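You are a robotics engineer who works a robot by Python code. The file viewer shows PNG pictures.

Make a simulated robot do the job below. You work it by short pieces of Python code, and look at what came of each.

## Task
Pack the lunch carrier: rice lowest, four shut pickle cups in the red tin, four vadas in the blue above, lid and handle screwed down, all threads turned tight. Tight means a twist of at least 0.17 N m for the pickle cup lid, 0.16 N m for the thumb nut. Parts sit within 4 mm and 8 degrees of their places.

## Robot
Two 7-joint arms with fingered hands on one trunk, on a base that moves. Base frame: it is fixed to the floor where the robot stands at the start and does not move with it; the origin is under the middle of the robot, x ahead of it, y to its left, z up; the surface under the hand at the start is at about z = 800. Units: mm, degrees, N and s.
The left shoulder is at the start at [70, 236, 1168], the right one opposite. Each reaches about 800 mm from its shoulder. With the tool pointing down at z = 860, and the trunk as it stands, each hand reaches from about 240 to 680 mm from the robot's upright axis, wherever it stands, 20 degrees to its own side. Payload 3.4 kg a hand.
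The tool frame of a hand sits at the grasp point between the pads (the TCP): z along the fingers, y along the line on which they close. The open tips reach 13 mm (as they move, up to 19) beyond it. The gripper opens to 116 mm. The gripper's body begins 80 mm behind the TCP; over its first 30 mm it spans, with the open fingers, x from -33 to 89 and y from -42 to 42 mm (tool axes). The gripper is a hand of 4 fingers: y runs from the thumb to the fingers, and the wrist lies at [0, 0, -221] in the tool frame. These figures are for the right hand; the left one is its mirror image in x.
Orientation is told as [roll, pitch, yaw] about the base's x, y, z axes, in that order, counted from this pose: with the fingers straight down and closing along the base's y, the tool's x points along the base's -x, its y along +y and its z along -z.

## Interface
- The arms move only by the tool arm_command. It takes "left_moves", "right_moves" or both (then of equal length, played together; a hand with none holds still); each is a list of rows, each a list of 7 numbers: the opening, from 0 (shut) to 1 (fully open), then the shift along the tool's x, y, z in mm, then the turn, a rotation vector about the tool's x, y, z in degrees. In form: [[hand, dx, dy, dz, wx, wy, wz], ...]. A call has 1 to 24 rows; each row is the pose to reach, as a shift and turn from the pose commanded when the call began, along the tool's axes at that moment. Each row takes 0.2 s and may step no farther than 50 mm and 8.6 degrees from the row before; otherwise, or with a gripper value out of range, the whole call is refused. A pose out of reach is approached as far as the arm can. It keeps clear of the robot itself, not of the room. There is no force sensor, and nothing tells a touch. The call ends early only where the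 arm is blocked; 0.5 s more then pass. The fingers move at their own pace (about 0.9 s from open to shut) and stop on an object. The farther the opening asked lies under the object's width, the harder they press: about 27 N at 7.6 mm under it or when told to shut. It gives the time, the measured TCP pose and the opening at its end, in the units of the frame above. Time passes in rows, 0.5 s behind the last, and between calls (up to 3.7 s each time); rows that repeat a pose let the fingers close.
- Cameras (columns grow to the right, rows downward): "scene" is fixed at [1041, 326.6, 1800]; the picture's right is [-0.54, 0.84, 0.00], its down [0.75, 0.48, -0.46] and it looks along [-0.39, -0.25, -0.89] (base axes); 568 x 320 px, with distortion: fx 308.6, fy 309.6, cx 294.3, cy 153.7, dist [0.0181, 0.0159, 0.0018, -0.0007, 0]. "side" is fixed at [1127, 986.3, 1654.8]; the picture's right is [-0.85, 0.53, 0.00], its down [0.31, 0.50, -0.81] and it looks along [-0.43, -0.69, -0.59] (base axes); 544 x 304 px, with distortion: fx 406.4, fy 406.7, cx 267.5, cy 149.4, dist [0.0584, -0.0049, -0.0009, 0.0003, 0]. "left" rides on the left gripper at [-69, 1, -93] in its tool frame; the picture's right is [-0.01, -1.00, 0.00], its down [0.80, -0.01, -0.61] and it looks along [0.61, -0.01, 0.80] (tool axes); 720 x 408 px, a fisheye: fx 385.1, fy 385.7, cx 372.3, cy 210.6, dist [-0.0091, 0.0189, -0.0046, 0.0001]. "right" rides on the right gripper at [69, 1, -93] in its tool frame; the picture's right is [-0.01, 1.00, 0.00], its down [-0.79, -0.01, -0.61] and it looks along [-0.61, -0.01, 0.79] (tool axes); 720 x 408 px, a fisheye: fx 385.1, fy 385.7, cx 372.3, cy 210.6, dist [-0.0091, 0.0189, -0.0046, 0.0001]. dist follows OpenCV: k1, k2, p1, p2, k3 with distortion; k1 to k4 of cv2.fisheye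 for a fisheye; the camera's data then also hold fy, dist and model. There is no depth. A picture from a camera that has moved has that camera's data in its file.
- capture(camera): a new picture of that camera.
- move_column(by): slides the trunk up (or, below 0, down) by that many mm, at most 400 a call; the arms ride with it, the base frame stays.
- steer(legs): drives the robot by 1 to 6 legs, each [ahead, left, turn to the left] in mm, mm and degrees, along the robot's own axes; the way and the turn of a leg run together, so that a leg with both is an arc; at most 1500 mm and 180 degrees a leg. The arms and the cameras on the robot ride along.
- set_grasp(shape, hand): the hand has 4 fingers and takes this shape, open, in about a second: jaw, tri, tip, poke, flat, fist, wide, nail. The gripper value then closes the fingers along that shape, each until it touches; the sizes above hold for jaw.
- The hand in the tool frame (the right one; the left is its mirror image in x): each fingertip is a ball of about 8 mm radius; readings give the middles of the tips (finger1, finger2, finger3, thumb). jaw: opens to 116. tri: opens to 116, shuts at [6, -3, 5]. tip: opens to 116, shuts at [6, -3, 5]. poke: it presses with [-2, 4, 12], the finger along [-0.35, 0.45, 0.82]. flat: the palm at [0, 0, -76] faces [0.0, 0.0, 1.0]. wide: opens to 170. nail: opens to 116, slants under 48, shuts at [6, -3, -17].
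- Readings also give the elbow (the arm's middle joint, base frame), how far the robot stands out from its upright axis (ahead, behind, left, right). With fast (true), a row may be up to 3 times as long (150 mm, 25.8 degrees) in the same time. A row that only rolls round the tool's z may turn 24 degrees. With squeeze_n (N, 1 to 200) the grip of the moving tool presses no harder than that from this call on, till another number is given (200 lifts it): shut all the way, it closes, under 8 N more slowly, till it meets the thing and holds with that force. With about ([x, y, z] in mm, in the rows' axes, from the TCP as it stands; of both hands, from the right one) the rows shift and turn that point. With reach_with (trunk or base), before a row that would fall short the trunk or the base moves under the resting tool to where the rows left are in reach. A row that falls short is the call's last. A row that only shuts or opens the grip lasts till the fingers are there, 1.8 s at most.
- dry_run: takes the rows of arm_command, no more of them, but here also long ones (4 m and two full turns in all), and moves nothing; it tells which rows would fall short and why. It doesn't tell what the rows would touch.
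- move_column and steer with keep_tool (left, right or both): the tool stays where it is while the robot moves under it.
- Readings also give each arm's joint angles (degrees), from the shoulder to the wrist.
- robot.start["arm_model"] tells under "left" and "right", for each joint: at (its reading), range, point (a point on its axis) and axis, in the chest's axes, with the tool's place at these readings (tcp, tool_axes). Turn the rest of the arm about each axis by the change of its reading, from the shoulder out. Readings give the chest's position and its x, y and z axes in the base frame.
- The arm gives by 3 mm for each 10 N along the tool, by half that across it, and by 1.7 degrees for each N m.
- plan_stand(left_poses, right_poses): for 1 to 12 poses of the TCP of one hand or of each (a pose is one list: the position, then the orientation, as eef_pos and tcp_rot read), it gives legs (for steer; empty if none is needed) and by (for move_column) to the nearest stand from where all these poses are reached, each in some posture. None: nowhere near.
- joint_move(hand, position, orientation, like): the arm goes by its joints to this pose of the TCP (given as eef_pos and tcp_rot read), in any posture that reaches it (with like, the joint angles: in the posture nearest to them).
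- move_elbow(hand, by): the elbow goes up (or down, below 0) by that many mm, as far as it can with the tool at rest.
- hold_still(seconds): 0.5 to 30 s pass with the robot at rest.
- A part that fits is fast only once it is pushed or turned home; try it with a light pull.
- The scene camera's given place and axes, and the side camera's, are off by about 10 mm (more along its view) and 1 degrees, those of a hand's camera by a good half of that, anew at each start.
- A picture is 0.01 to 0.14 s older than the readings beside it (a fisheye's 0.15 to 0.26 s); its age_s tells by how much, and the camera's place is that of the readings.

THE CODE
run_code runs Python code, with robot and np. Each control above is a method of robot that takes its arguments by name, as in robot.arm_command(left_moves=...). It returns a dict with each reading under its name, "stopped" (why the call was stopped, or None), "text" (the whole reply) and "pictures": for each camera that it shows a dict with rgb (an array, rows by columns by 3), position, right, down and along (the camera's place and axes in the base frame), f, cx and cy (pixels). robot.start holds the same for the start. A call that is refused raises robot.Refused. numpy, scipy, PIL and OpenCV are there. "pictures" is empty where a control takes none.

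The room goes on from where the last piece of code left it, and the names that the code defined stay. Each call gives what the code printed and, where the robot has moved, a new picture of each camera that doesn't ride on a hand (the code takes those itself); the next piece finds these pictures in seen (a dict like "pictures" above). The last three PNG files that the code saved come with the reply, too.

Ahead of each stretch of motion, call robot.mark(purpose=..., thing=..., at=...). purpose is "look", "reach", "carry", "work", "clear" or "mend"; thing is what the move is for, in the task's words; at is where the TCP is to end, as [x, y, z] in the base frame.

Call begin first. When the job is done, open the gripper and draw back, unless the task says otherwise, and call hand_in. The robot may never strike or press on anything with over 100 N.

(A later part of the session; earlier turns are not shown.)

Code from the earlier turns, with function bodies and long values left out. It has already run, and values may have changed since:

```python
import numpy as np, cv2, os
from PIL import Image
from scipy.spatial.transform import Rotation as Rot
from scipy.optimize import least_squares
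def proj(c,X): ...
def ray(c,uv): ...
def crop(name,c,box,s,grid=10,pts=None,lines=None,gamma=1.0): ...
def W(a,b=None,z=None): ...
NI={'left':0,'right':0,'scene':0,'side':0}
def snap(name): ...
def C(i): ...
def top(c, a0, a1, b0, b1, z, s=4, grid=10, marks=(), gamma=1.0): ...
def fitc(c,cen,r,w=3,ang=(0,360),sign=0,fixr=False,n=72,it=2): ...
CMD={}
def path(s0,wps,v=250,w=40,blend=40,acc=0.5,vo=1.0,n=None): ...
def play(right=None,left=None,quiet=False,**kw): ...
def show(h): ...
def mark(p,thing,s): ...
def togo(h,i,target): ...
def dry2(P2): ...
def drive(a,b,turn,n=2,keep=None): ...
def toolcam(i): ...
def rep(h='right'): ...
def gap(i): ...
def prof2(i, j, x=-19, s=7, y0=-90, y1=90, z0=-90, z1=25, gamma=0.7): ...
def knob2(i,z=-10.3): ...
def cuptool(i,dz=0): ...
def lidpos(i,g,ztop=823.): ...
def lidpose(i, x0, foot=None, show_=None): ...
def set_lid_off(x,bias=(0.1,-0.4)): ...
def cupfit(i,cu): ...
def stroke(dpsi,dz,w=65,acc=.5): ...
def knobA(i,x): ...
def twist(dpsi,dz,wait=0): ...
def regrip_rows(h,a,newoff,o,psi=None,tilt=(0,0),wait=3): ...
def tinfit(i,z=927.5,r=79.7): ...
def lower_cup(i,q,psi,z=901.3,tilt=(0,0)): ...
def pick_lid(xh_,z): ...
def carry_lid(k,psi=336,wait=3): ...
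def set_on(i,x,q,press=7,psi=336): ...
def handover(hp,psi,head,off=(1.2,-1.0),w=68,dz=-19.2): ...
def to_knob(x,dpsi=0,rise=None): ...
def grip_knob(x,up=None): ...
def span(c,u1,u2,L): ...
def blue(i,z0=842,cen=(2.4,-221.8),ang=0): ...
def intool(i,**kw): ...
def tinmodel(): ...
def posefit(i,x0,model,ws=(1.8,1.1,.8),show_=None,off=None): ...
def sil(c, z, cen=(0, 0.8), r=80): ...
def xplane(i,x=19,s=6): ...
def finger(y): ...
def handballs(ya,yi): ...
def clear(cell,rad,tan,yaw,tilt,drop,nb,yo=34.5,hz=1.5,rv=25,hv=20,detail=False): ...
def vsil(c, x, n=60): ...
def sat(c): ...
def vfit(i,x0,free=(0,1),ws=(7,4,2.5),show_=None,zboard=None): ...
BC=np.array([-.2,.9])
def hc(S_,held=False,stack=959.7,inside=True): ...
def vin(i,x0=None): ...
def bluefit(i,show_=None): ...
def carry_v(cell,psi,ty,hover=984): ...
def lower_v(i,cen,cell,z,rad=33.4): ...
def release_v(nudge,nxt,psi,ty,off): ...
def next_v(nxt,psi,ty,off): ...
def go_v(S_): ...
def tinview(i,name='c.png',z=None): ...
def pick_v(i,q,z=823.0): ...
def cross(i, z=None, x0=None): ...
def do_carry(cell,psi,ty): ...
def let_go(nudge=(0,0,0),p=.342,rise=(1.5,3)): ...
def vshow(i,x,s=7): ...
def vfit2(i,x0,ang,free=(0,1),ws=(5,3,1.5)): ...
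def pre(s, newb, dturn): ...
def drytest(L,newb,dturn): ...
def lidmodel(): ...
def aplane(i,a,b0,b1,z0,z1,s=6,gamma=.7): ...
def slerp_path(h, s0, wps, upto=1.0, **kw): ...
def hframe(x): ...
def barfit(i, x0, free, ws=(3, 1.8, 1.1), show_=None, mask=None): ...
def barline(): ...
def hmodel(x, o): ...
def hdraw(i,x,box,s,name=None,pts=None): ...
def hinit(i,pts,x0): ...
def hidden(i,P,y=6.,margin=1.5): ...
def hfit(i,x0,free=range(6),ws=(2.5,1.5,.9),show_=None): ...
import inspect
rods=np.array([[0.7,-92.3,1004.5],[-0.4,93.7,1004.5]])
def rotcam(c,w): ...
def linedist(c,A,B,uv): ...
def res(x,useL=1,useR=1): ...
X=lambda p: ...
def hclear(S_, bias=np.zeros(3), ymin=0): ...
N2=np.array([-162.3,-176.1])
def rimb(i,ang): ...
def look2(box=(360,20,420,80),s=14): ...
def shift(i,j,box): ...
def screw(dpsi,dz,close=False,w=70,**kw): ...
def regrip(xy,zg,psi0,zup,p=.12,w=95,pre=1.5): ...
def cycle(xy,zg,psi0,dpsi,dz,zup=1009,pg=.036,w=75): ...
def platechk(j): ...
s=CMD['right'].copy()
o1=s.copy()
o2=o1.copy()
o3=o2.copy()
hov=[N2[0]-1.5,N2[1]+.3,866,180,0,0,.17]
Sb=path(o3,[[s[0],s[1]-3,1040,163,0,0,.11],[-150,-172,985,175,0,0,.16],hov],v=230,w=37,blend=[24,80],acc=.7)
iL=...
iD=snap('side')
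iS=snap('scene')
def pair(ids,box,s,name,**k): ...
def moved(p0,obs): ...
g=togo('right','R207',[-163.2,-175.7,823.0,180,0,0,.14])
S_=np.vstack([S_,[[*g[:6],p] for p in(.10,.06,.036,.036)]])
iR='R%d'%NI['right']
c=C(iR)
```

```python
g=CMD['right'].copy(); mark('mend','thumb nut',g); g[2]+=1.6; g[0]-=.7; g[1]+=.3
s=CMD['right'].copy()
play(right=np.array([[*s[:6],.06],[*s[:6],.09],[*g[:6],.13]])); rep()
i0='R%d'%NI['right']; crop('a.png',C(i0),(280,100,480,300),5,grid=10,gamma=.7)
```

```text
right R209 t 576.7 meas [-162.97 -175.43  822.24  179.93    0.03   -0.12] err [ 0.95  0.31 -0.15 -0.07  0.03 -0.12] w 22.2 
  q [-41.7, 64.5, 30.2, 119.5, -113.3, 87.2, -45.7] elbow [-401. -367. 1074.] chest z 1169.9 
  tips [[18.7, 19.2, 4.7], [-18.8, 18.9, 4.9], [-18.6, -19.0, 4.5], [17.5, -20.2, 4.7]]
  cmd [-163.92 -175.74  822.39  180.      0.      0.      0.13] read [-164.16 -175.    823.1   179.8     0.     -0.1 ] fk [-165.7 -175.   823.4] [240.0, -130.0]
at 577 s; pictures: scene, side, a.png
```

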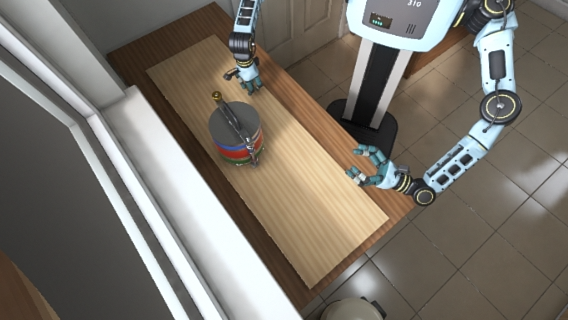

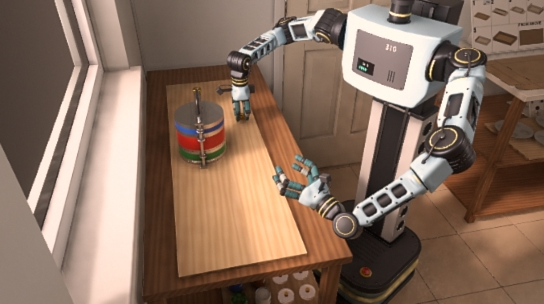

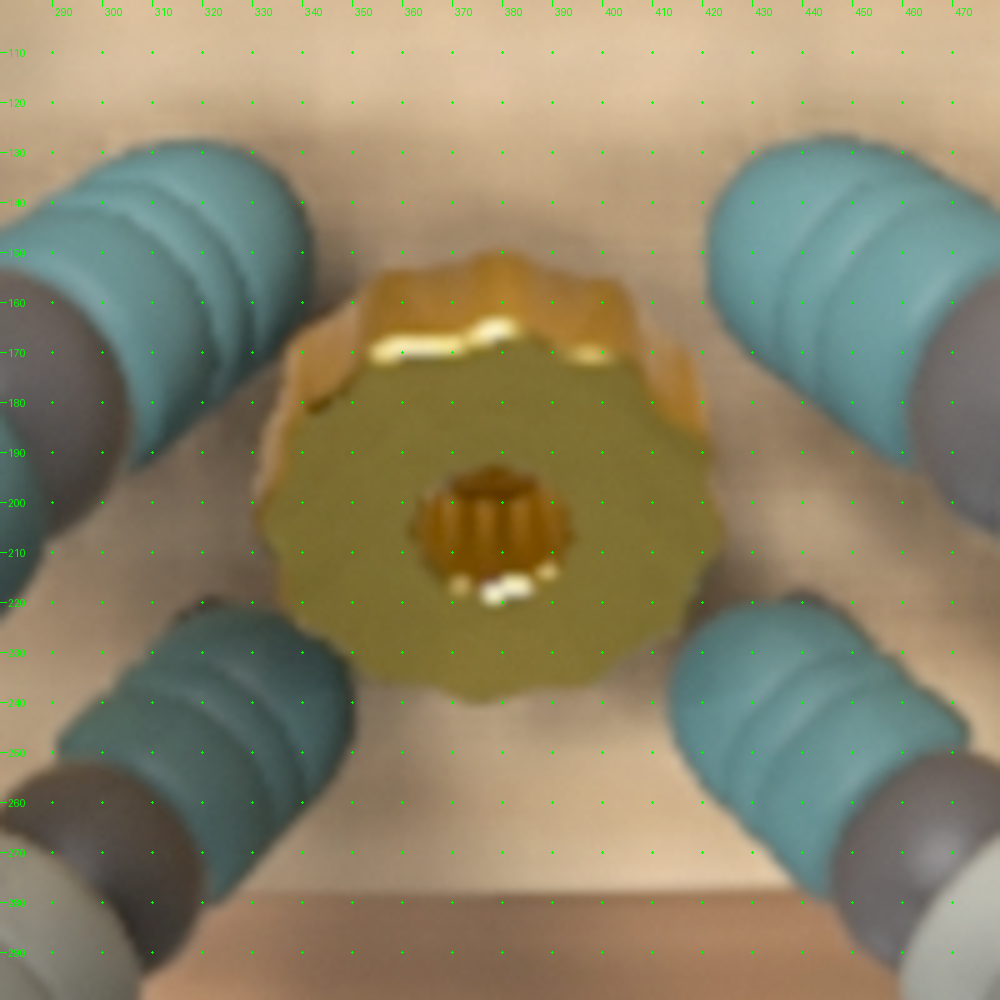

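```python
g=CMD['right'].copy(); g[1]+=1.3; g[0]+=.3
play(right=np.array([[*g[:6],p] for p in(.11,.08,.055,.042,.042,.042)]),squeeze_n=7); rep()
i0='R%d'%NI['right']; crop('a.png',C(i0),(280,100,480,300),5,grid=10,gamma=.7)
```

```text
right R210 t 578.6 meas [-161.91 -173.18  822.86  179.94    0.06   -0.05] err [ 1.71  1.27  0.47 -0.06  0.06 -0.05] w 9.6 
  q [-41.4, 64.8, 29.9, 119.5, -113.2, 87.2, -45.4] elbow [-401. -368. 1075.] chest z 1169.9 
  tips [[18.5, 9.0, 3.0], [-19.3, 8.3, 2.8], [-18.6, -8.6, 1.5], [19.7, -8.9, 2.6]]
  cmd [-163.62 -174.44  822.39  180.      0.      0.      0.04] read [-163.22 -174.68  822.7   179.8     0.     -0.1 ] fk [-165.2 -173.8  824. ] [240.0, -130.0]
at 579 s; pictures: scene, side, a.png
```

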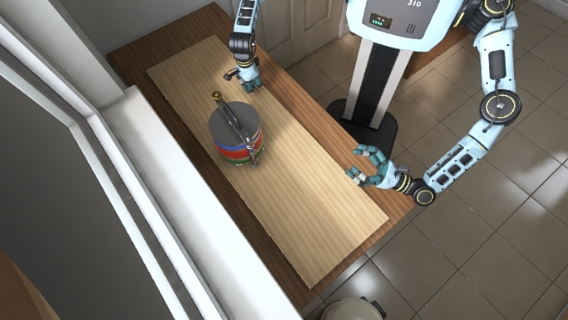

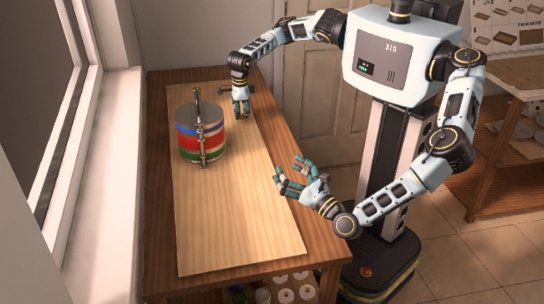

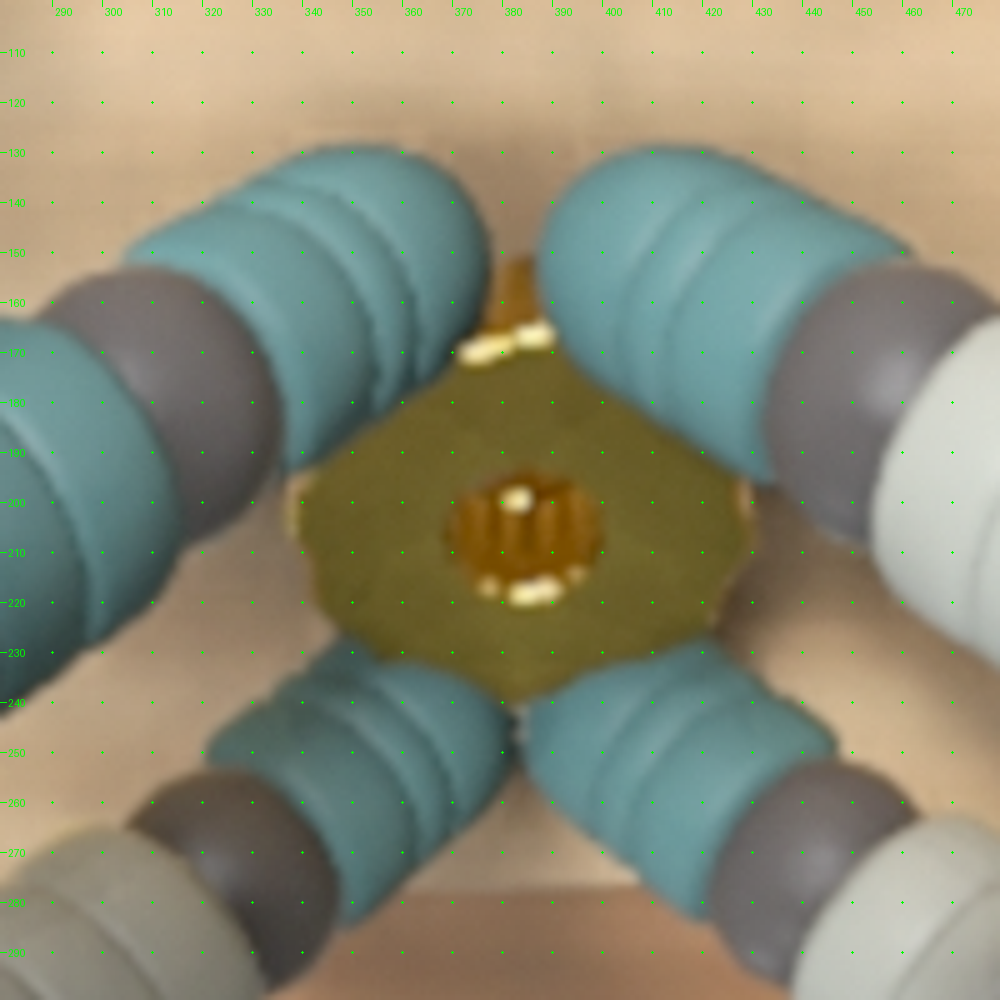

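```python
s=CMD['right'].copy(); g=s.copy(); g[2]-=2.8
play(right=np.array([[*s[:6],.085],[*s[:6],.09],[*g[:6],.09],[*g[:6],.09],[*g[:6],.065],[*g[:6],.042],[*g[:6],.042],[*g[:6],.042]]),squeeze_n=7); rep()
i0='R%d'%NI['right']; crop('a.png',C(i0),(280,100,480,300),5,grid=10,gamma=.7)
```

```text
right R211 t 581.6 meas [-162.42 -174.11  819.29  179.86    0.1    -0.07] err [ 1.19  0.33 -0.3  -0.14  0.1  -0.07] w 7.5 
  q [-41.5, 64.7, 29.5, 119.3, -113.4, 86.8, -45.5] elbow [-401. -368. 1075.] chest z 1169.9 
  tips [[19.3, 9.6, 3.6], [-19.0, 9.6, 2.4], [-19.5, -8.6, 3.4], [19.7, -8.9, 2.6]]
  cmd [-163.62 -174.44  819.59  180.      0.      0.      0.04] read [-163.56 -174.59  820.5   179.8     0.      0.  ] fk [-166.2 -174.4  821. ] [240.0, -130.0]
at 582 s; pictures: scene, side, a.png
```

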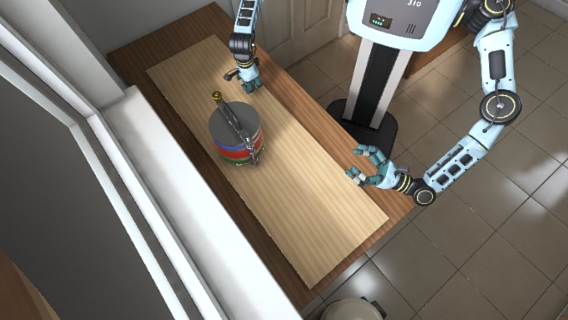

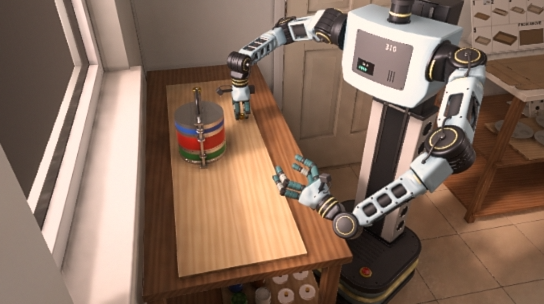

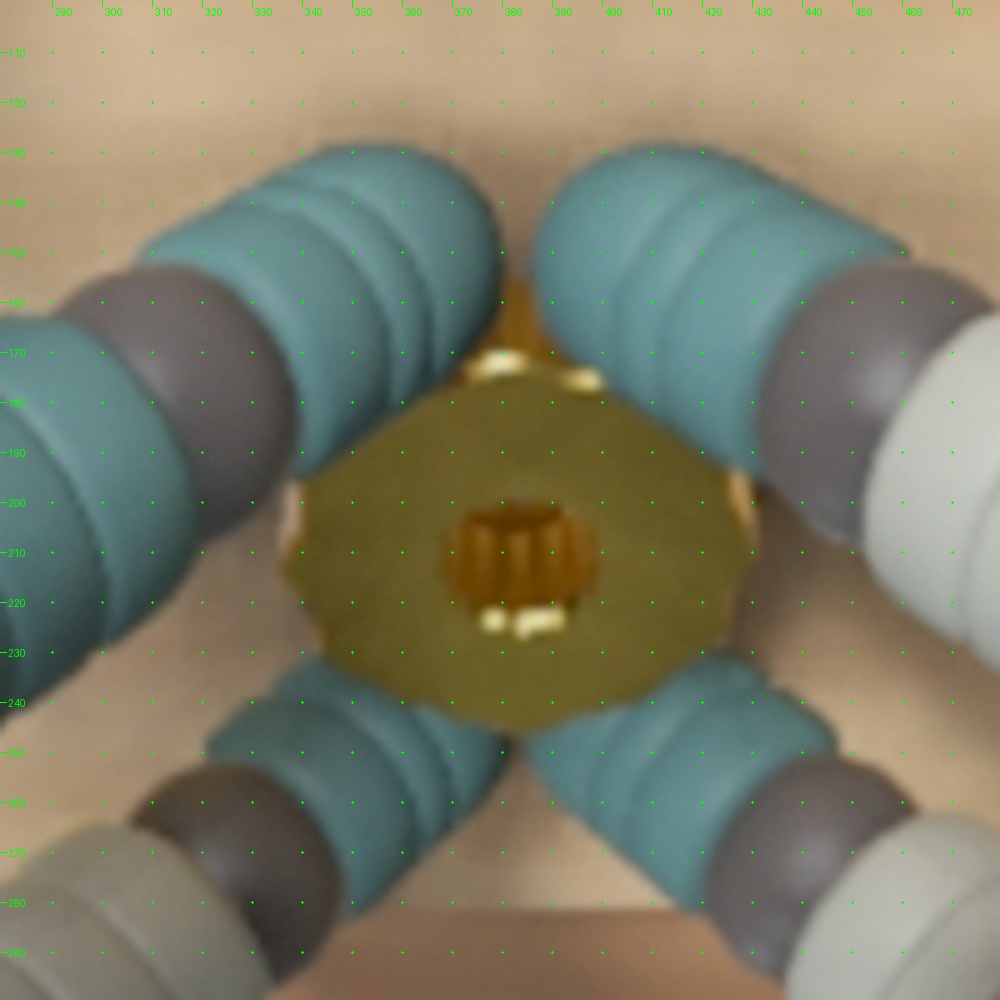

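```python
src=inspect.getsource(hclear).replace('x=np.array([.15,.7,987.2,.34,0,0])','x=HX'); exec(src)
HX=np.array([6.9,8.1,987.2,-3.3,0,0]); BC0=np.array(BC); BC=np.array([7.1,8.1]); R2=np.array([12.2,100.7]); R1=np.array([1.5,-84.6])
g=CMD['right'].copy(); g[2]+=20; mark('carry','thumb nut',[*R2,1005])
play(right=path(CMD['right'],[g],v=45,acc=.5))
crop('a.png',C('R%d'%NI['right']),(280,100,480,300),4,grid=10,gamma=.7)
for ps0 in(335,325,315):
    hv=[*R2,1078,ps0,0,0,.042]; S_=path(CMD['right'],[[-165,-110,1075,225],hv],v=170,w=40,blend=120,acc=.7)
    S2=np.vstack([S_,path(hv,[[*R2,999,ps0],[*R2,998,-12]],w=80,v=60)]); print(ps0,len(S_)); dry2(dict(right=S2))
for ps in range(-20,350,10): print(ps,end=' '); hclear([[*R2,999,ps,0,0,.12]]*2)
```

```text
right R212 t 583.0 meas [-162.22 -173.16  841.09  179.74    0.07   -0.16] err [ 1.39  1.28  1.5  -0.26  0.07 -0.16] w 5.2 
  q [-41.5, 64.4, 33.1, 120.9, -111.9, 90.3, -45.5] elbow [-398. -366. 1076.] chest z 1169.9 
  tips [[19.2, 11.2, 5.6], [-18.6, 11.5, 4.1], [-18.8, -11.1, 4.7], [19.4, -11.0, 4.6]]
335 24
dry right hand would fall short: row 10, 11, 12, 13, 14, 15, 16, 17, 18, 19, 20, 21, 22, 23, 24 (row 10: joint 1, 7 at its end (1 is at the shoulder); short by 23.0 mm and 10.0 degrees; another posture of the arm reaches the last pose; with reach_with the robot looks for a place from which the rows are in reach)
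325 23
dry right hand would fall short: row 10, 11, 12, 13, 14, 15, 16, 17, 18, 19, 20, 21, 22, 23, 24 (row 10: joint 1, 7 at its end (1 is at the shoulder); short by 19.0 mm and 7.0 degrees; another posture of the arm reaches the last pose; with reach_with the robot looks for a place from which the rows are in reach)
315 22
dry right hand would fall short: row 10, 11, 12, 13, 14, 15, 16, 17, 18, 19, 20, 21, 22, 23, 24 (row 10: joint 1, 2 at its end (1 is at the shoulder); short by 6.0 mm and 2.0 degrees; another posture of the arm reaches the last pose; with reach_with the robot looks for a place from which the rows are in reach)
-20 {'bar': (3.1, [12.0, 101.0, 999.0, -20.0]), 'plate': (1.0, [12.0, 101.0, 999.0, -20.0])}
-10 {'bar': (8.3, [12.0, 101.0, 999.0, -10.0]), 'plate': (2.8, [12.0, 101.0, 999.0, -10.0])}
0 {'bar': (10.4, [12.0, 101.0, 999.0, 0.0]), 'plate': (4.0, [12.0, 101.0, 999.0, 0.0])}
10 {'bar': (4.7, [12.0, 101.0, 999.0, 10.0]), 'plate': (1.2, [12.0, 101.0, 999.0, 10.0])}
20 {'bar': (1.1, [12.0, 101.0, 999.0, 20.0]), 'plate': (1.0, [12.0, 101.0, 999.0, 20.0])}
30 {'bar': (0.9, [12.0, 101.0, 999.0, 30.0]), 'plate': (1.0, [12.0, 101.0, 999.0, 30.0])}
40 {'bar': (3.8, [12.0, 101.0, 999.0, 40.0]), 'plate': (1.0, [12.0, 101.0, 999.0, 40.0])}
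50 {'bar': (8.2, [12.0, 101.0, 999.0, 50.0]), 'plate': (1.0, [12.0, 101.0, 999.0, 50.0])}
60 {'bar': (11.8, [12.0, 101.0, 999.0, 60.0]), 'plate': (1.0, [12.0, 101.0, 999.0, 60.0])}
70 {'bar': (15.0, [12.0, 101.0, 999.0, 70.0]), 'plate': (2.4, [12.0, 101.0, 999.0, 70.0])}
80 {'bar': (19.0, [12.0, 101.0, 999.0, 80.0]), 'plate': (4.3, [12.0, 101.0, 999.0, 80.0])}
90 {'bar': (20.5, [12.0, 101.0, 999.0, 90.0]), 'plate': (4.7, [12.0, 101.0, 999.0, 90.0])}
100 {'bar': (16.3, [12.0, 101.0, 999.0, 100.0]), 'plate': (3.6, [12.0, 101.0, 999.0, 100.0])}
110 {'bar': (12.8, [12.0, 101.0, 999.0, 110.0]), 'plate': (1.0, [12.0, 101.0, 999.0, 110.0])}
120 {'bar': (9.8, [12.0, 101.0, 999.0, 120.0]), 'plate': (1.0, [12.0, 101.0, 999.0, 120.0])}
130 {'bar': (5.2, [12.0, 101.0, 999.0, 130.0]), 'plate': (1.0, [12.0, 101.0, 999.0, 130.0])}
140 {'bar': (1.6, [12.0, 101.0, 999.0, 140.0]), 'plate': (1.0, [12.0, 101.0, 999.0, 140.0])}
150 {'bar': (0.6, [12.0, 101.0, 999.0, 150.0]), 'plate': (1.0, [12.0, 101.0, 999.0, 150.0])}
160 {'bar': (3.1, [12.0, 101.0, 999.0, 160.0]), 'plate': (1.0, [12.0, 101.0, 999.0, 160.0])}
170 {'bar': (8.3, [12.0, 101.0, 999.0, 170.0]), 'plate': (2.8, [12.0, 101.0, 999.0, 170.0])}
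180 {'bar': (10.4, [12.0, 101.0, 999.0, 180.0]), 'plate': (4.0, [12.0, 101.0, 999.0, 180.0])}
190 {'bar': (4.7, [12.0, 101.0, 999.0, 190.0]), 'plate': (1.2, [12.0, 101.0, 999.0, 190.0])}
200 {'bar': (1.1, [12.0, 101.0, 999.0, 200.0]), 'plate': (1.0, [12.0, 101.0, 999.0, 200.0])}
210 {'bar': (0.9, [12.0, 101.0, 999.0, 210.0]), 'plate': (1.0, [12.0, 101.0, 999.0, 210.0])}
220 {'bar': (3.8, [12.0, 101.0, 999.0, 220.0]), 'plate': (1.0, [12.0, 101.0, 999.0, 220.0])}
230 {'bar': (8.2, [12.0, 101.0, 999.0, 230.0]), 'plate': (1.0, [12.0, 101.0, 999.0, 230.0])}
240 {'bar': (11.8, [12.0, 101.0, 999.0, 240.0]), 'plate': (1.0, [12.0, 101.0, 999.0, 240.0])}
250 {'bar': (15.0, [12.0, 101.0, 999.0, 250.0]), 'plate': (2.4, [12.0, 101.0, 999.0, 250.0])}
260 {'bar': (19.0, [12.0, 101.0, 999.0, 260.0]), 'plate': (4.3, [12.0, 101.0, 999.0, 260.0])}
270 {'bar': (20.5, [12.0, 101.0, 999.0, 270.0]), 'plate': (4.7, [12.0, 101.0, 999.0, 270.0])}
280 {'bar': (16.3, [12.0, 101.0, 999.0, 280.0]), 'plate': (3.6, [12.0, 101.0, 999.0, 280.0])}
290 {'bar': (12.8, [12.0, 101.0, 999.0, 290.0]), 'plate': (1.0, [12.0, 101.0, 999.0, 290.0])}
300 {'bar': (9.8, [12.0, 101.0, 999.0, 300.0]), 'plate': (1.0, [12.0, 101.0, 999.0, 300.0])}
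310 {'bar': (5.2, [12.0, 101.0, 999.0, 310.0]), 'plate': (1.0, [12.0, 101.0, 999.0, 310.0])}
320 {'bar': (1.6, [12.0, 101.0, 999.0, 320.0]), 'plate': (1.0, [12.0, 101.0, 999.0, 320.0])}
330 {'bar': (0.6, [12.0, 101.0, 999.0, 330.0]), 'plate': (1.0, [12.0, 101.0, 999.0, 330.0])}
340 {'bar': (3.1, [12.0, 101.0, 999.0, 340.0]), 'plate': (1.0, [12.0, 101.0, 999.0, 340.0])}
at 583 s; pictures: scene, side, a.png
```

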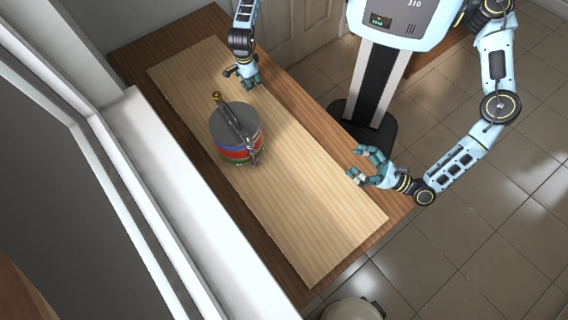

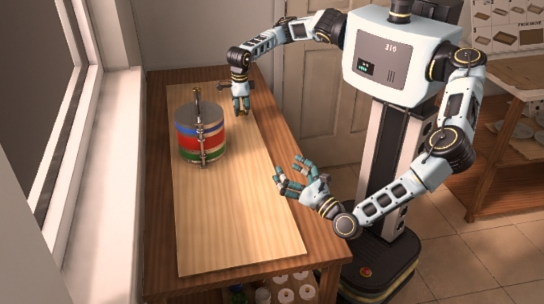

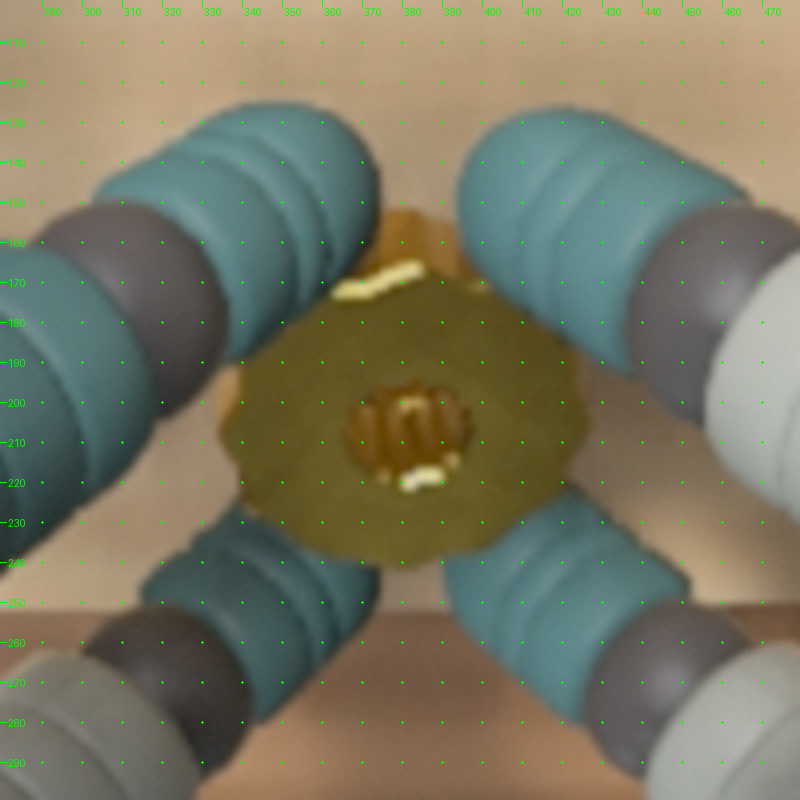

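```python
def trypath(hv,ps0,via):
    S_=path(CMD['right'],via+[hv],v=170,w=39,blend=[110,60][:len(via)],acc=.7)
    S2=np.vstack([S_,path(hv,[[*R2,1019,ps0],[*R2,1002,ps0],[*R2,1000,-10]],w=80,v=60,blend=1)]); print(hv,len(S_),end=' '); ok=dry2(dict(right=S2)); return S_
for ps0,z in((300,1065),(285,1065),(305,1022),(295,1022),(280,1022)):
    S_=trypath([R2[0]-(0 if z>1030 else 22),R2[1],z,ps0,0,0,.042],ps0,[[-165,-120,1030,215],[-75,90,z+10,ps0-25]])
```

```text
[np.float64(12.2), np.float64(100.7), 1065, 300, 0, 0, 0.042] 20 dry right hand would fall short: row 10, 11, 12, 13, 14, 15, 16, 17, 18, 19, 20, 21, 22, 23, 24 (row 10: joint 1, 2 at its end (1 is at the shoulder); short by 19.0 mm and 5.0 degrees; another posture of the arm reaches the last pose; with reach_with the robot looks for a place from which the rows are in reach)
[np.float64(12.2), np.float64(100.7), 1065, 285, 0, 0, 0.042] 19 dry right hand would fall short: row 9, 10, 11, 12, 13, 14, 15, 16, 17, 18, 19, 20, 21, 22, 23, 24 (row 9: joint 1, 2 at its end (1 is at the shoulder); short by 7.0 mm and 2.0 degrees; another posture of the arm reaches the last pose; with reach_with the robot looks for a place from which the rows are in reach)
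[np.float64(-9.8), np.float64(100.7), 1022, 305, 0, 0, 0.042] 21 dry right hand would fall short: row 12, 13, 14, 15, 16, 17, 18, 19, 20, 21, 22, 23, 24 (row 12: joint 1, 2 at its end (1 is at the shoulder); short by 8.0 mm and 0.0 degrees; another posture of the arm reaches the last pose; with reach_with the robot looks for a place from which the rows are in reach)
[np.float64(-9.8), np.float64(100.7), 1022, 295, 0, 0, 0.042] 20 dry right hand would fall short: row 12, 13, 14, 15, 16, 17, 18, 19, 20, 21, 22, 23, 24 (row 12: joint 1, 2 at its end (1 is at the shoulder); short by 8.0 mm and 0.0 degrees; another posture of the arm reaches the last pose; with reach_with the robot looks for a place from which the rows are in reach)
[np.float64(-9.8), np.float64(100.7), 1022, 280, 0, 0, 0.042] 19 dry right hand would fall short: row 12, 13, 14, 15, 16, 17, 18, 19, 20, 21, 22, 23, 24 (row 12: joint 1, 2 at its end (1 is at the shoulder); short by 9.0 mm and 0.0 degrees; another posture of the arm reaches the last pose; with reach_with the robot looks for a place from which the rows are in reach)
at 583 s; pictures: scene, side
```

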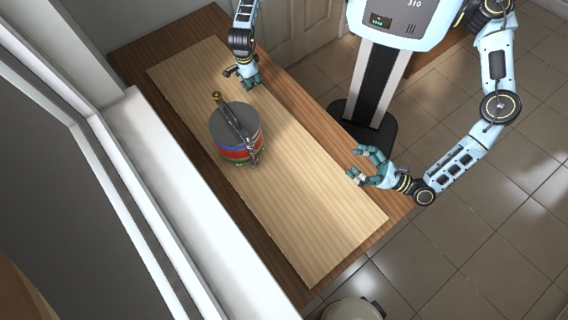

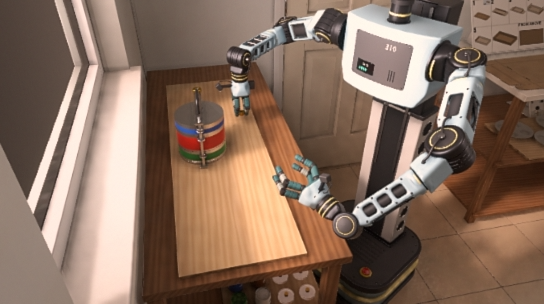

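```python
for sh in(80,120,150):
    for ps0,z in((305,1065),):
        r=R2-[0,sh]; hv=[*r,z,ps0,0,0,.042]
        S_=path(CMD['right'],[[-165,-174,1030,215],hv],v=170,w=39,blend=100,acc=.7)
        S2=np.vstack([S_,path(hv,[[*r,1019,ps0],[*r,1000,ps0],[*r,998,-10]],w=80,v=60,blend=1)]); print(sh,hv,len(S_),end=' '); ok=dry2(dict(right=S2))
    l=CMD['left'].copy(); l[1]-=sh; dry2(dict(left=path(CMD['left'],[l])))
```

```text
80 [np.float64(12.2), np.float64(20.700000000000003), 1065, 305, 0, 0, 0.042] 21 dry every row is in reach
dry every row is in reach
120 [np.float64(12.2), np.float64(-19.299999999999997), 1065, 305, 0, 0, 0.042] 21 dry every row is in reach
dry every row is in reach
150 [np.float64(12.2), np.float64(-49.3), 1065, 305, 0, 0, 0.042] 21 dry every row is in reach
dry every row is in reach
at 583 s; pictures: scene, side
```

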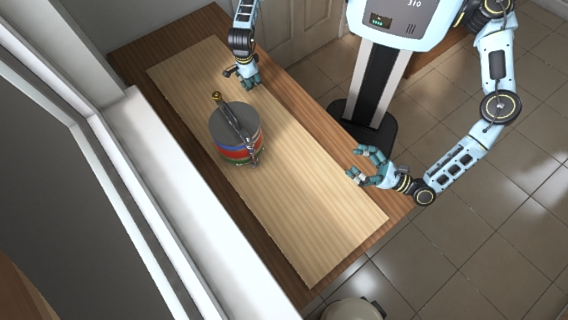

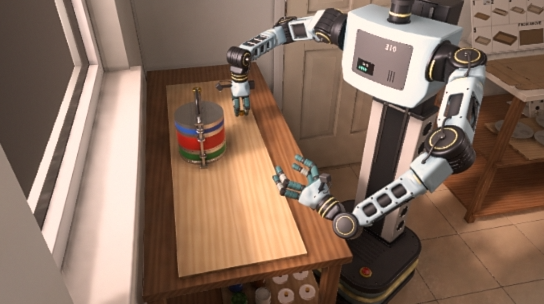

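```python
mark('carry','thumb nut',[*R2,1005])
drive(-654.4,170.3,29.5,n=1,keep='both'); show('right'); show('left')
crop('a.png',C('R%d'%NI['right']),(280,100,480,300),4,grid=10,gamma=.7)
crop('b.png',C('L%d'%NI['left']),(260,0,440,110),7,grid=10,gamma=.8)
```

```text
[[59.1, 104.4, -0.0]] None now at [-654.7  169. ] 29.4 [542.0, 263.0, 406.0, 600.0] 586.1
{'right': array([-161.95, -176.28,  839.57,  179.91,    0.14,   -0.16,    0.04]), 'left': array([-203.51,  333.3 ,  954.84,  -60.1 ,   -0.15, -104.85,    0.5 ])}
right R214 t 586.1 meas [-161.6  -176.08  840.24  179.92    0.18   -0.12] err [0.35 0.19 0.67 0.01 0.04 0.04] w 5.2 
  q [-50.5, 51.8, 51.6, 111.4, -113.5, 93.6, -70.0] elbow [-459. -254. 1061.] chest z 1170.5 
  tips [[19.2, 11.2, 5.6], [-18.6, 11.5, 4.1], [-18.8, -11.1, 4.7], [19.4, -11.0, 4.6]]
left L104 t 586.1 meas [-204.14  333.04  955.39  -60.12   -0.16 -104.91] err [-0.62 -0.26  0.54 -0.01 -0.01 -0.05] w 58.4 
  q [68.3, 26.3, -109.8, 74.2, -142.8, -57.8, -56.4] elbow [-555.  608. 1067.] chest z 1170.5 
  tips [[-19.1, 38.6, 5.3], [18.9, 37.0, 4.7], [18.6, -38.1, 3.7], [-18.5, -37.1, 5.0]]
at 586 s; pictures: scene, side, a.png, b.png
```

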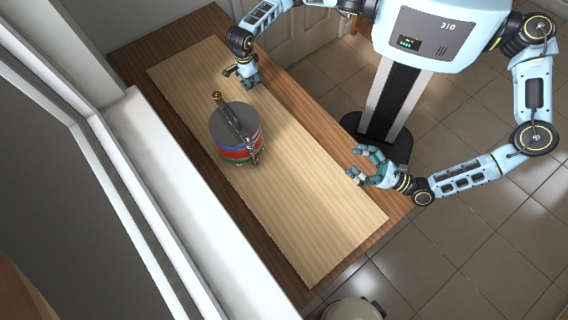

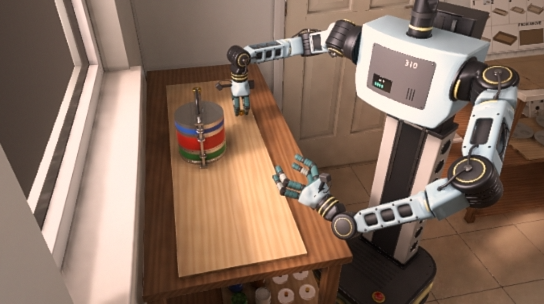

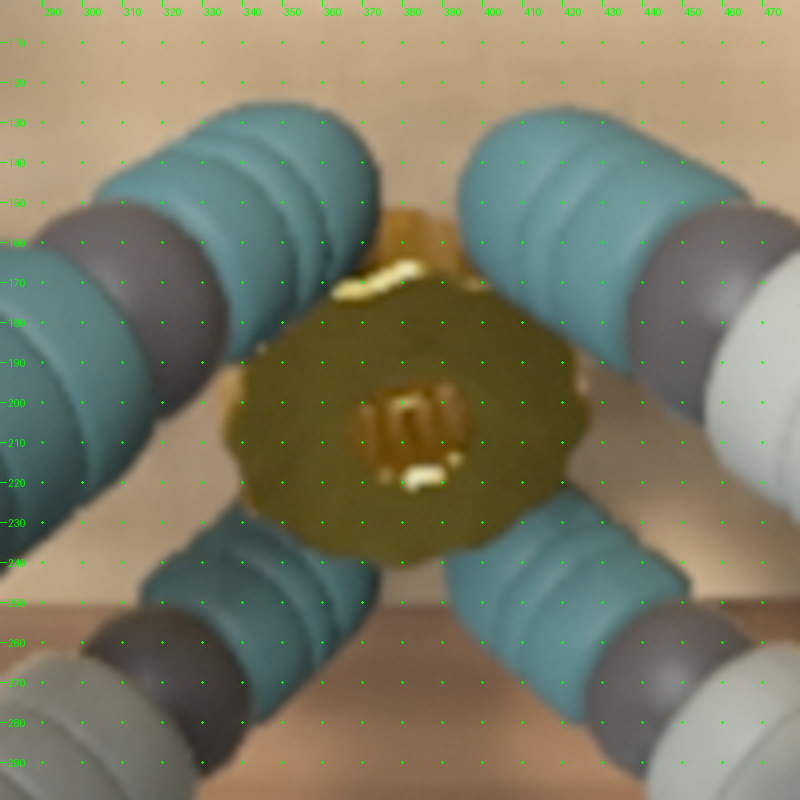

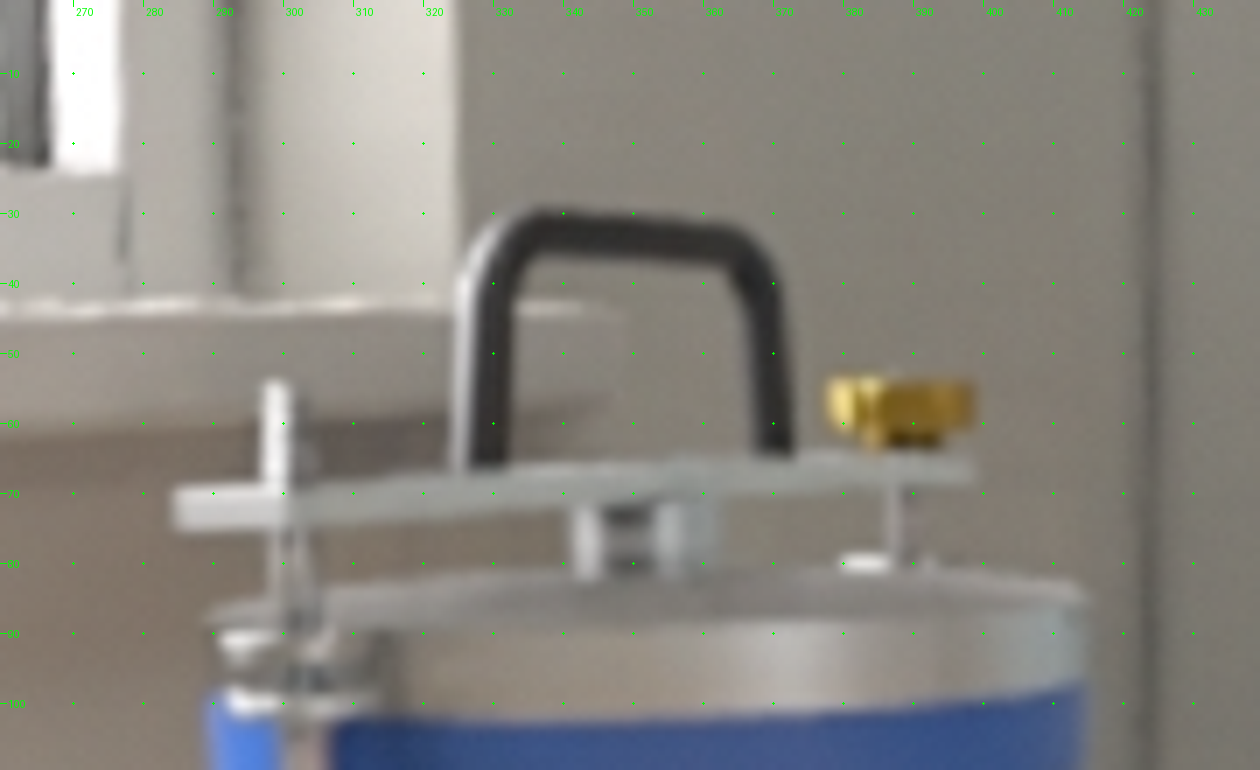

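```python
hv=[*R2,1049,303,0,0,.042]
S_=path(CMD['right'],[[-150,-130,1040,218],[-55,85,1060,280],hv],v=160,w=39,blend=[110,55],acc=.7); print(len(S_)); print(S_.round(0)[:,:4].tolist())
hclear(S_); hc(S_,stack=965,inside=False)
ok=dry2(dict(right=np.vstack([S_,path(hv,[[*R2,1019,303],[*R2,1000,303],[*R2,998,-10]],w=80,v=60,blend=1)])))
if ok:
    play(right=S_); rep(); iR='R%d'%NI['right']; c=C(iR); iL=snap('left')
    crop('a.png',c,(290,60,480,260),5.5,grid=10,gamma=.8,pts=proj(c,W(np.array([[*R2,1004.7]]))))
    crop('b.png',C(iL),(265,0,345,85),11,grid=5,gamma=.8)
```

```text
21
[[-162.0, -175.0, 844.0, 181.0], [-161.0, -172.0, 856.0, 183.0], [-160.0, -168.0, 877.0, 187.0], [-158.0, -161.0, 905.0, 192.0], [-156.0, -154.0, 935.0, 198.0], [-154.0, -146.0, 965.0, 204.0], [-149.0, -132.0, 992.0, 211.0], [-142.0, -115.0, 1013.0, 219.0], [-134.0, -95.0, 1029.0, 226.0], [-124.0, -72.0, 1040.0, 234.0], [-114.0, -48.0, 1047.0, 241.0], [-103.0, -23.0, 1050.0, 249.0], [-91.0, 3.0, 1052.0, 256.0], [-80.0, 29.0, 1055.0, 264.0], [-67.0, 54.0, 1057.0, 272.0], [-53.0, 74.0, 1057.0, 279.0], [-35.0, 88.0, 1056.0, 287.0], [-15.0, 94.0, 1053.0, 294.0], [0.0, 98.0, 1051.0, 299.0], [9.0, 100.0, 1049.0, 302.0], [12.0, 101.0, 1049.0, 303.0]]
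{'bar': (25.4, [9.0, 100.0, 1049.0, 302.0]), 'plate': (51.0, [12.0, 101.0, 1049.0, 303.0])}
{'rod': (36.7, [12.0, 101.0, 1049.0]), 'wall': (73.2, [12.0, 101.0, 1049.0]), 'eye': (76.6, [12.0, 101.0, 1049.0]), 'board': (21.8, [-162.0, -175.0, 844.0])}
dry every row is in reach
right R215 t 590.8 meas [  11.57  102.39 1050.83  302.83    0.05   -0.28] err [-0.63  1.69  1.83 -0.17  0.05 -0.28] w 5.2 
  q [-56.3, 131.2, 54.5, 68.8, -67.2, 89.8, -170.3] elbow [-235.  -85. 1267.] chest z 1171.0 
  tips [[19.2, 11.2, 5.6], [-18.6, 11.5, 4.1], [-18.9, -11.6, 5.8], [19.4, -11.0, 4.6]]
  cmd [  12.2   100.7  1049.    303.      0.      0.      0.04] read [  10.59  101.46 1049.6   302.8     0.1    -0.2 ] fk [   7.4  100.3 1051.2] [350.0, 0.0]
at 591 s; pictures: scene, side, a.png, b.png
```

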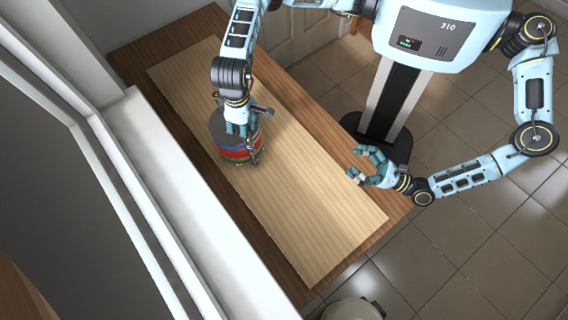

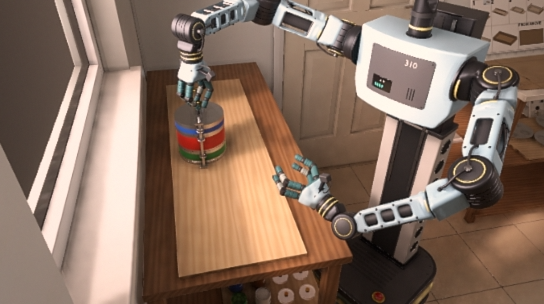

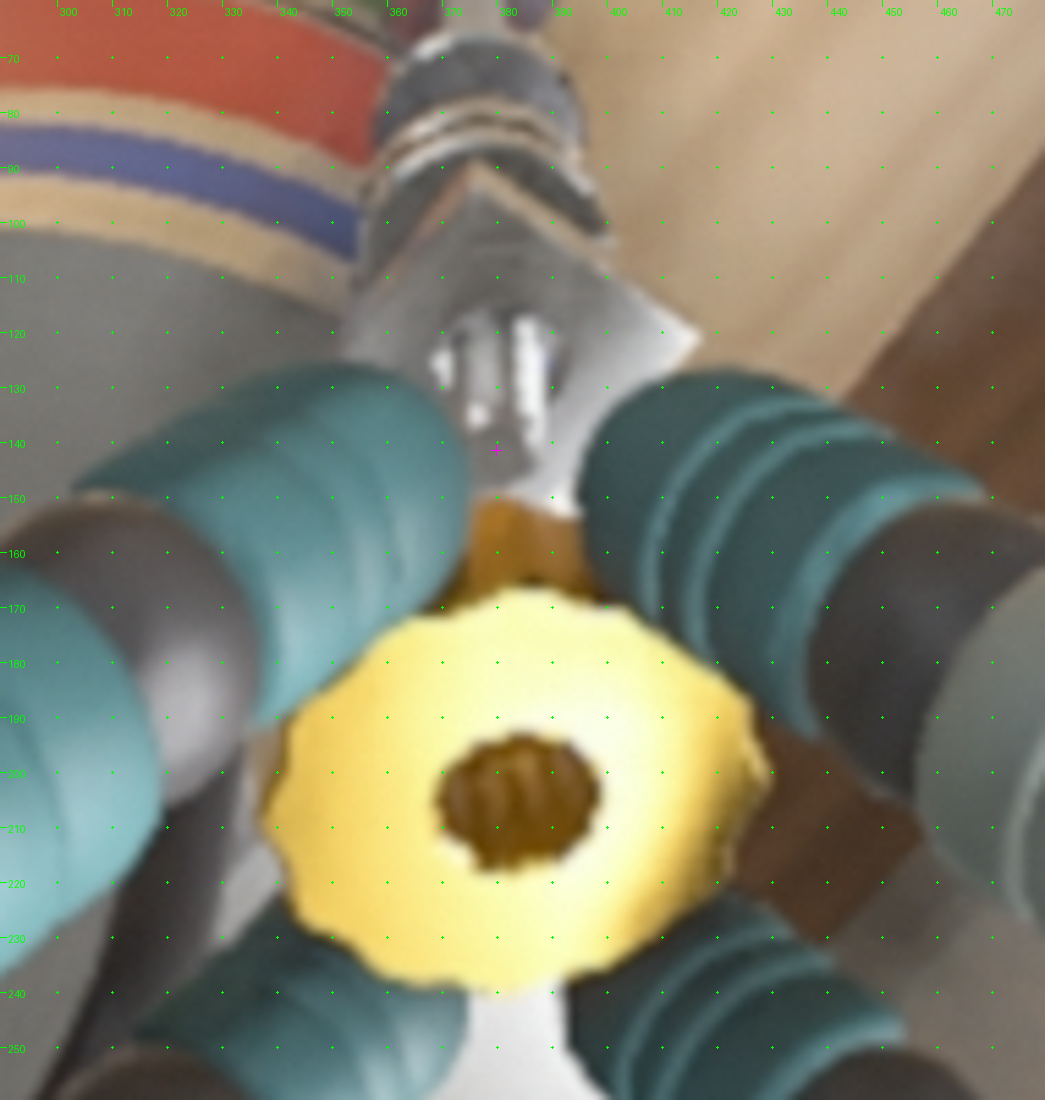

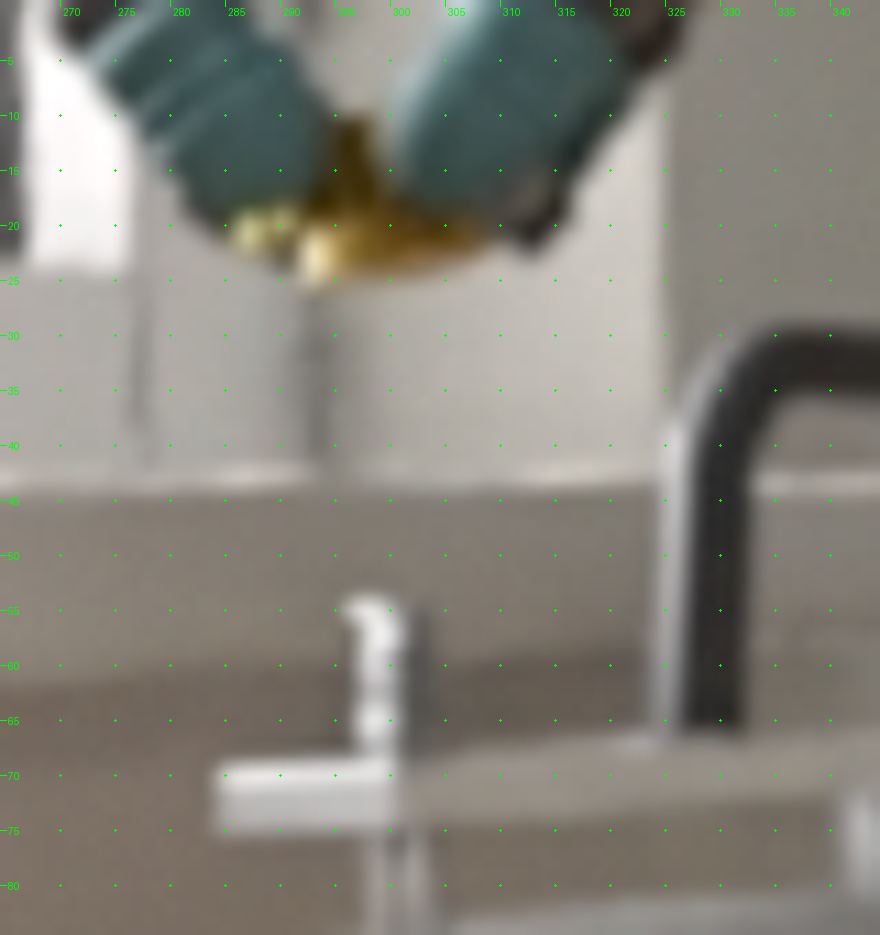

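```python
def nutpts(x,ph,r,dz=0):
    R=Rot.from_euler('XYZ',x[3:6],degrees=True).as_matrix(); ph=np.radians(np.array(ph,float)); return np.c_[r*np.cos(ph),r*np.sin(ph),0*ph+dz]@R.T+x[:3]
def tproj(i,P):
    c,p,R=toolcam(i); return proj(c,p+P@R.T)
def nutfit(i,x0,w=1.3,show_=None):
    from scipy.ndimage import gaussian_filter, map_coordinates
    c=C(i); img=gaussian_filter((c['rgb']/255.)**.7,(.6,.6,0)); x=np.array(x0,float)
    rf=lambda ph:14.75+.6*np.cos(np.radians(ph)*12)
    for w_ in(w*1.6,w,w*.7):
        PH=np.r_[np.arange(-15,16,3),np.arange(60,125,3),np.arange(165,196,3),np.arange(236,301,3)].astype(float); PH2=np.arange(0,360,10.)
        ph=np.r_[PH,PH2]; r=np.r_[rf(PH),np.full(len(PH2),4.85)]; rr=np.arange(-w_,w_,.05); U=[]
        for a,b in zip(ph,r):
            uv=tproj(i,np.vstack([nutpts(x,[a],b+d) for d in rr])); V=np.stack([map_coordinates(img[...,k],[uv[:,1],uv[:,0]],order=3) for k in range(3)],-1); U.append(uv[np.linalg.norm(np.gradient(V,axis=0),axis=1).argmax()])
        U=np.array(U); c_,p_,R_=toolcam(i); o=R_.T@(np.array(c_['position'])-p_); d=ray(c_,U)@R_
        def f(x):
            R=Rot.from_euler('XYZ',x[3:6],degrees=True).as_matrix(); oo=(o-x[:3])@R; dd=d@R; q=oo+dd*(-oo[2]/dd[:,2])[:,None]; a=np.degrees(np.arctan2(q[:,1],q[:,0]))
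            return np.r_[np.hypot(q[:,0],q[:,1])-np.where(r>10,rf(a),4.85),x[0]*1.5,x[4]*.1]
        s=least_squares(f,x,loss='cauchy',f_scale=.25); x=s.x
    print(i,x.round(2),np.median(abs(s.fun)).round(2))
    if show_:
        a=np.arange(0,361,3.); crop(show_,c,(325,135,445,255),8,grid=10,gamma=.8,lines=[tproj(i,nutpts(x,a,rf(a))),tproj(i,nutpts(x,a,4.85)),tproj(i,nutpts(x,a[(a<70)],rf(a[a<70]),10.5)),tproj(i,nutpts(x,a[(a>290)],rf(a[a>290]),10.5))])
    return x
xn=nutfit('R215',[0,0,2.5,8,0,2],show_='a.png'); nutfit('R214',[0,-.8,1.7,3,0,0],show_='b.png'); nutfit('R211',[0,-.3,-1,0,0,0]); nutfit('R204',[0,0,-.5,0,0,-10])
```

```text
R215 [ 0.02 -0.04  2.19  7.22 -0.02  0.62] 0.16
R214 [-0.51 -0.86  2.87  4.05 -2.08  1.28] 0.22
R211 [ 0.24 -0.19 -0.87  1.02 -0.43 -4.4 ] 0.23
R204 [-0.01 -0.08 -0.58 -0.02  0.49 -7.96] 0.27
at 591 s; pictures: a.png, b.png
```

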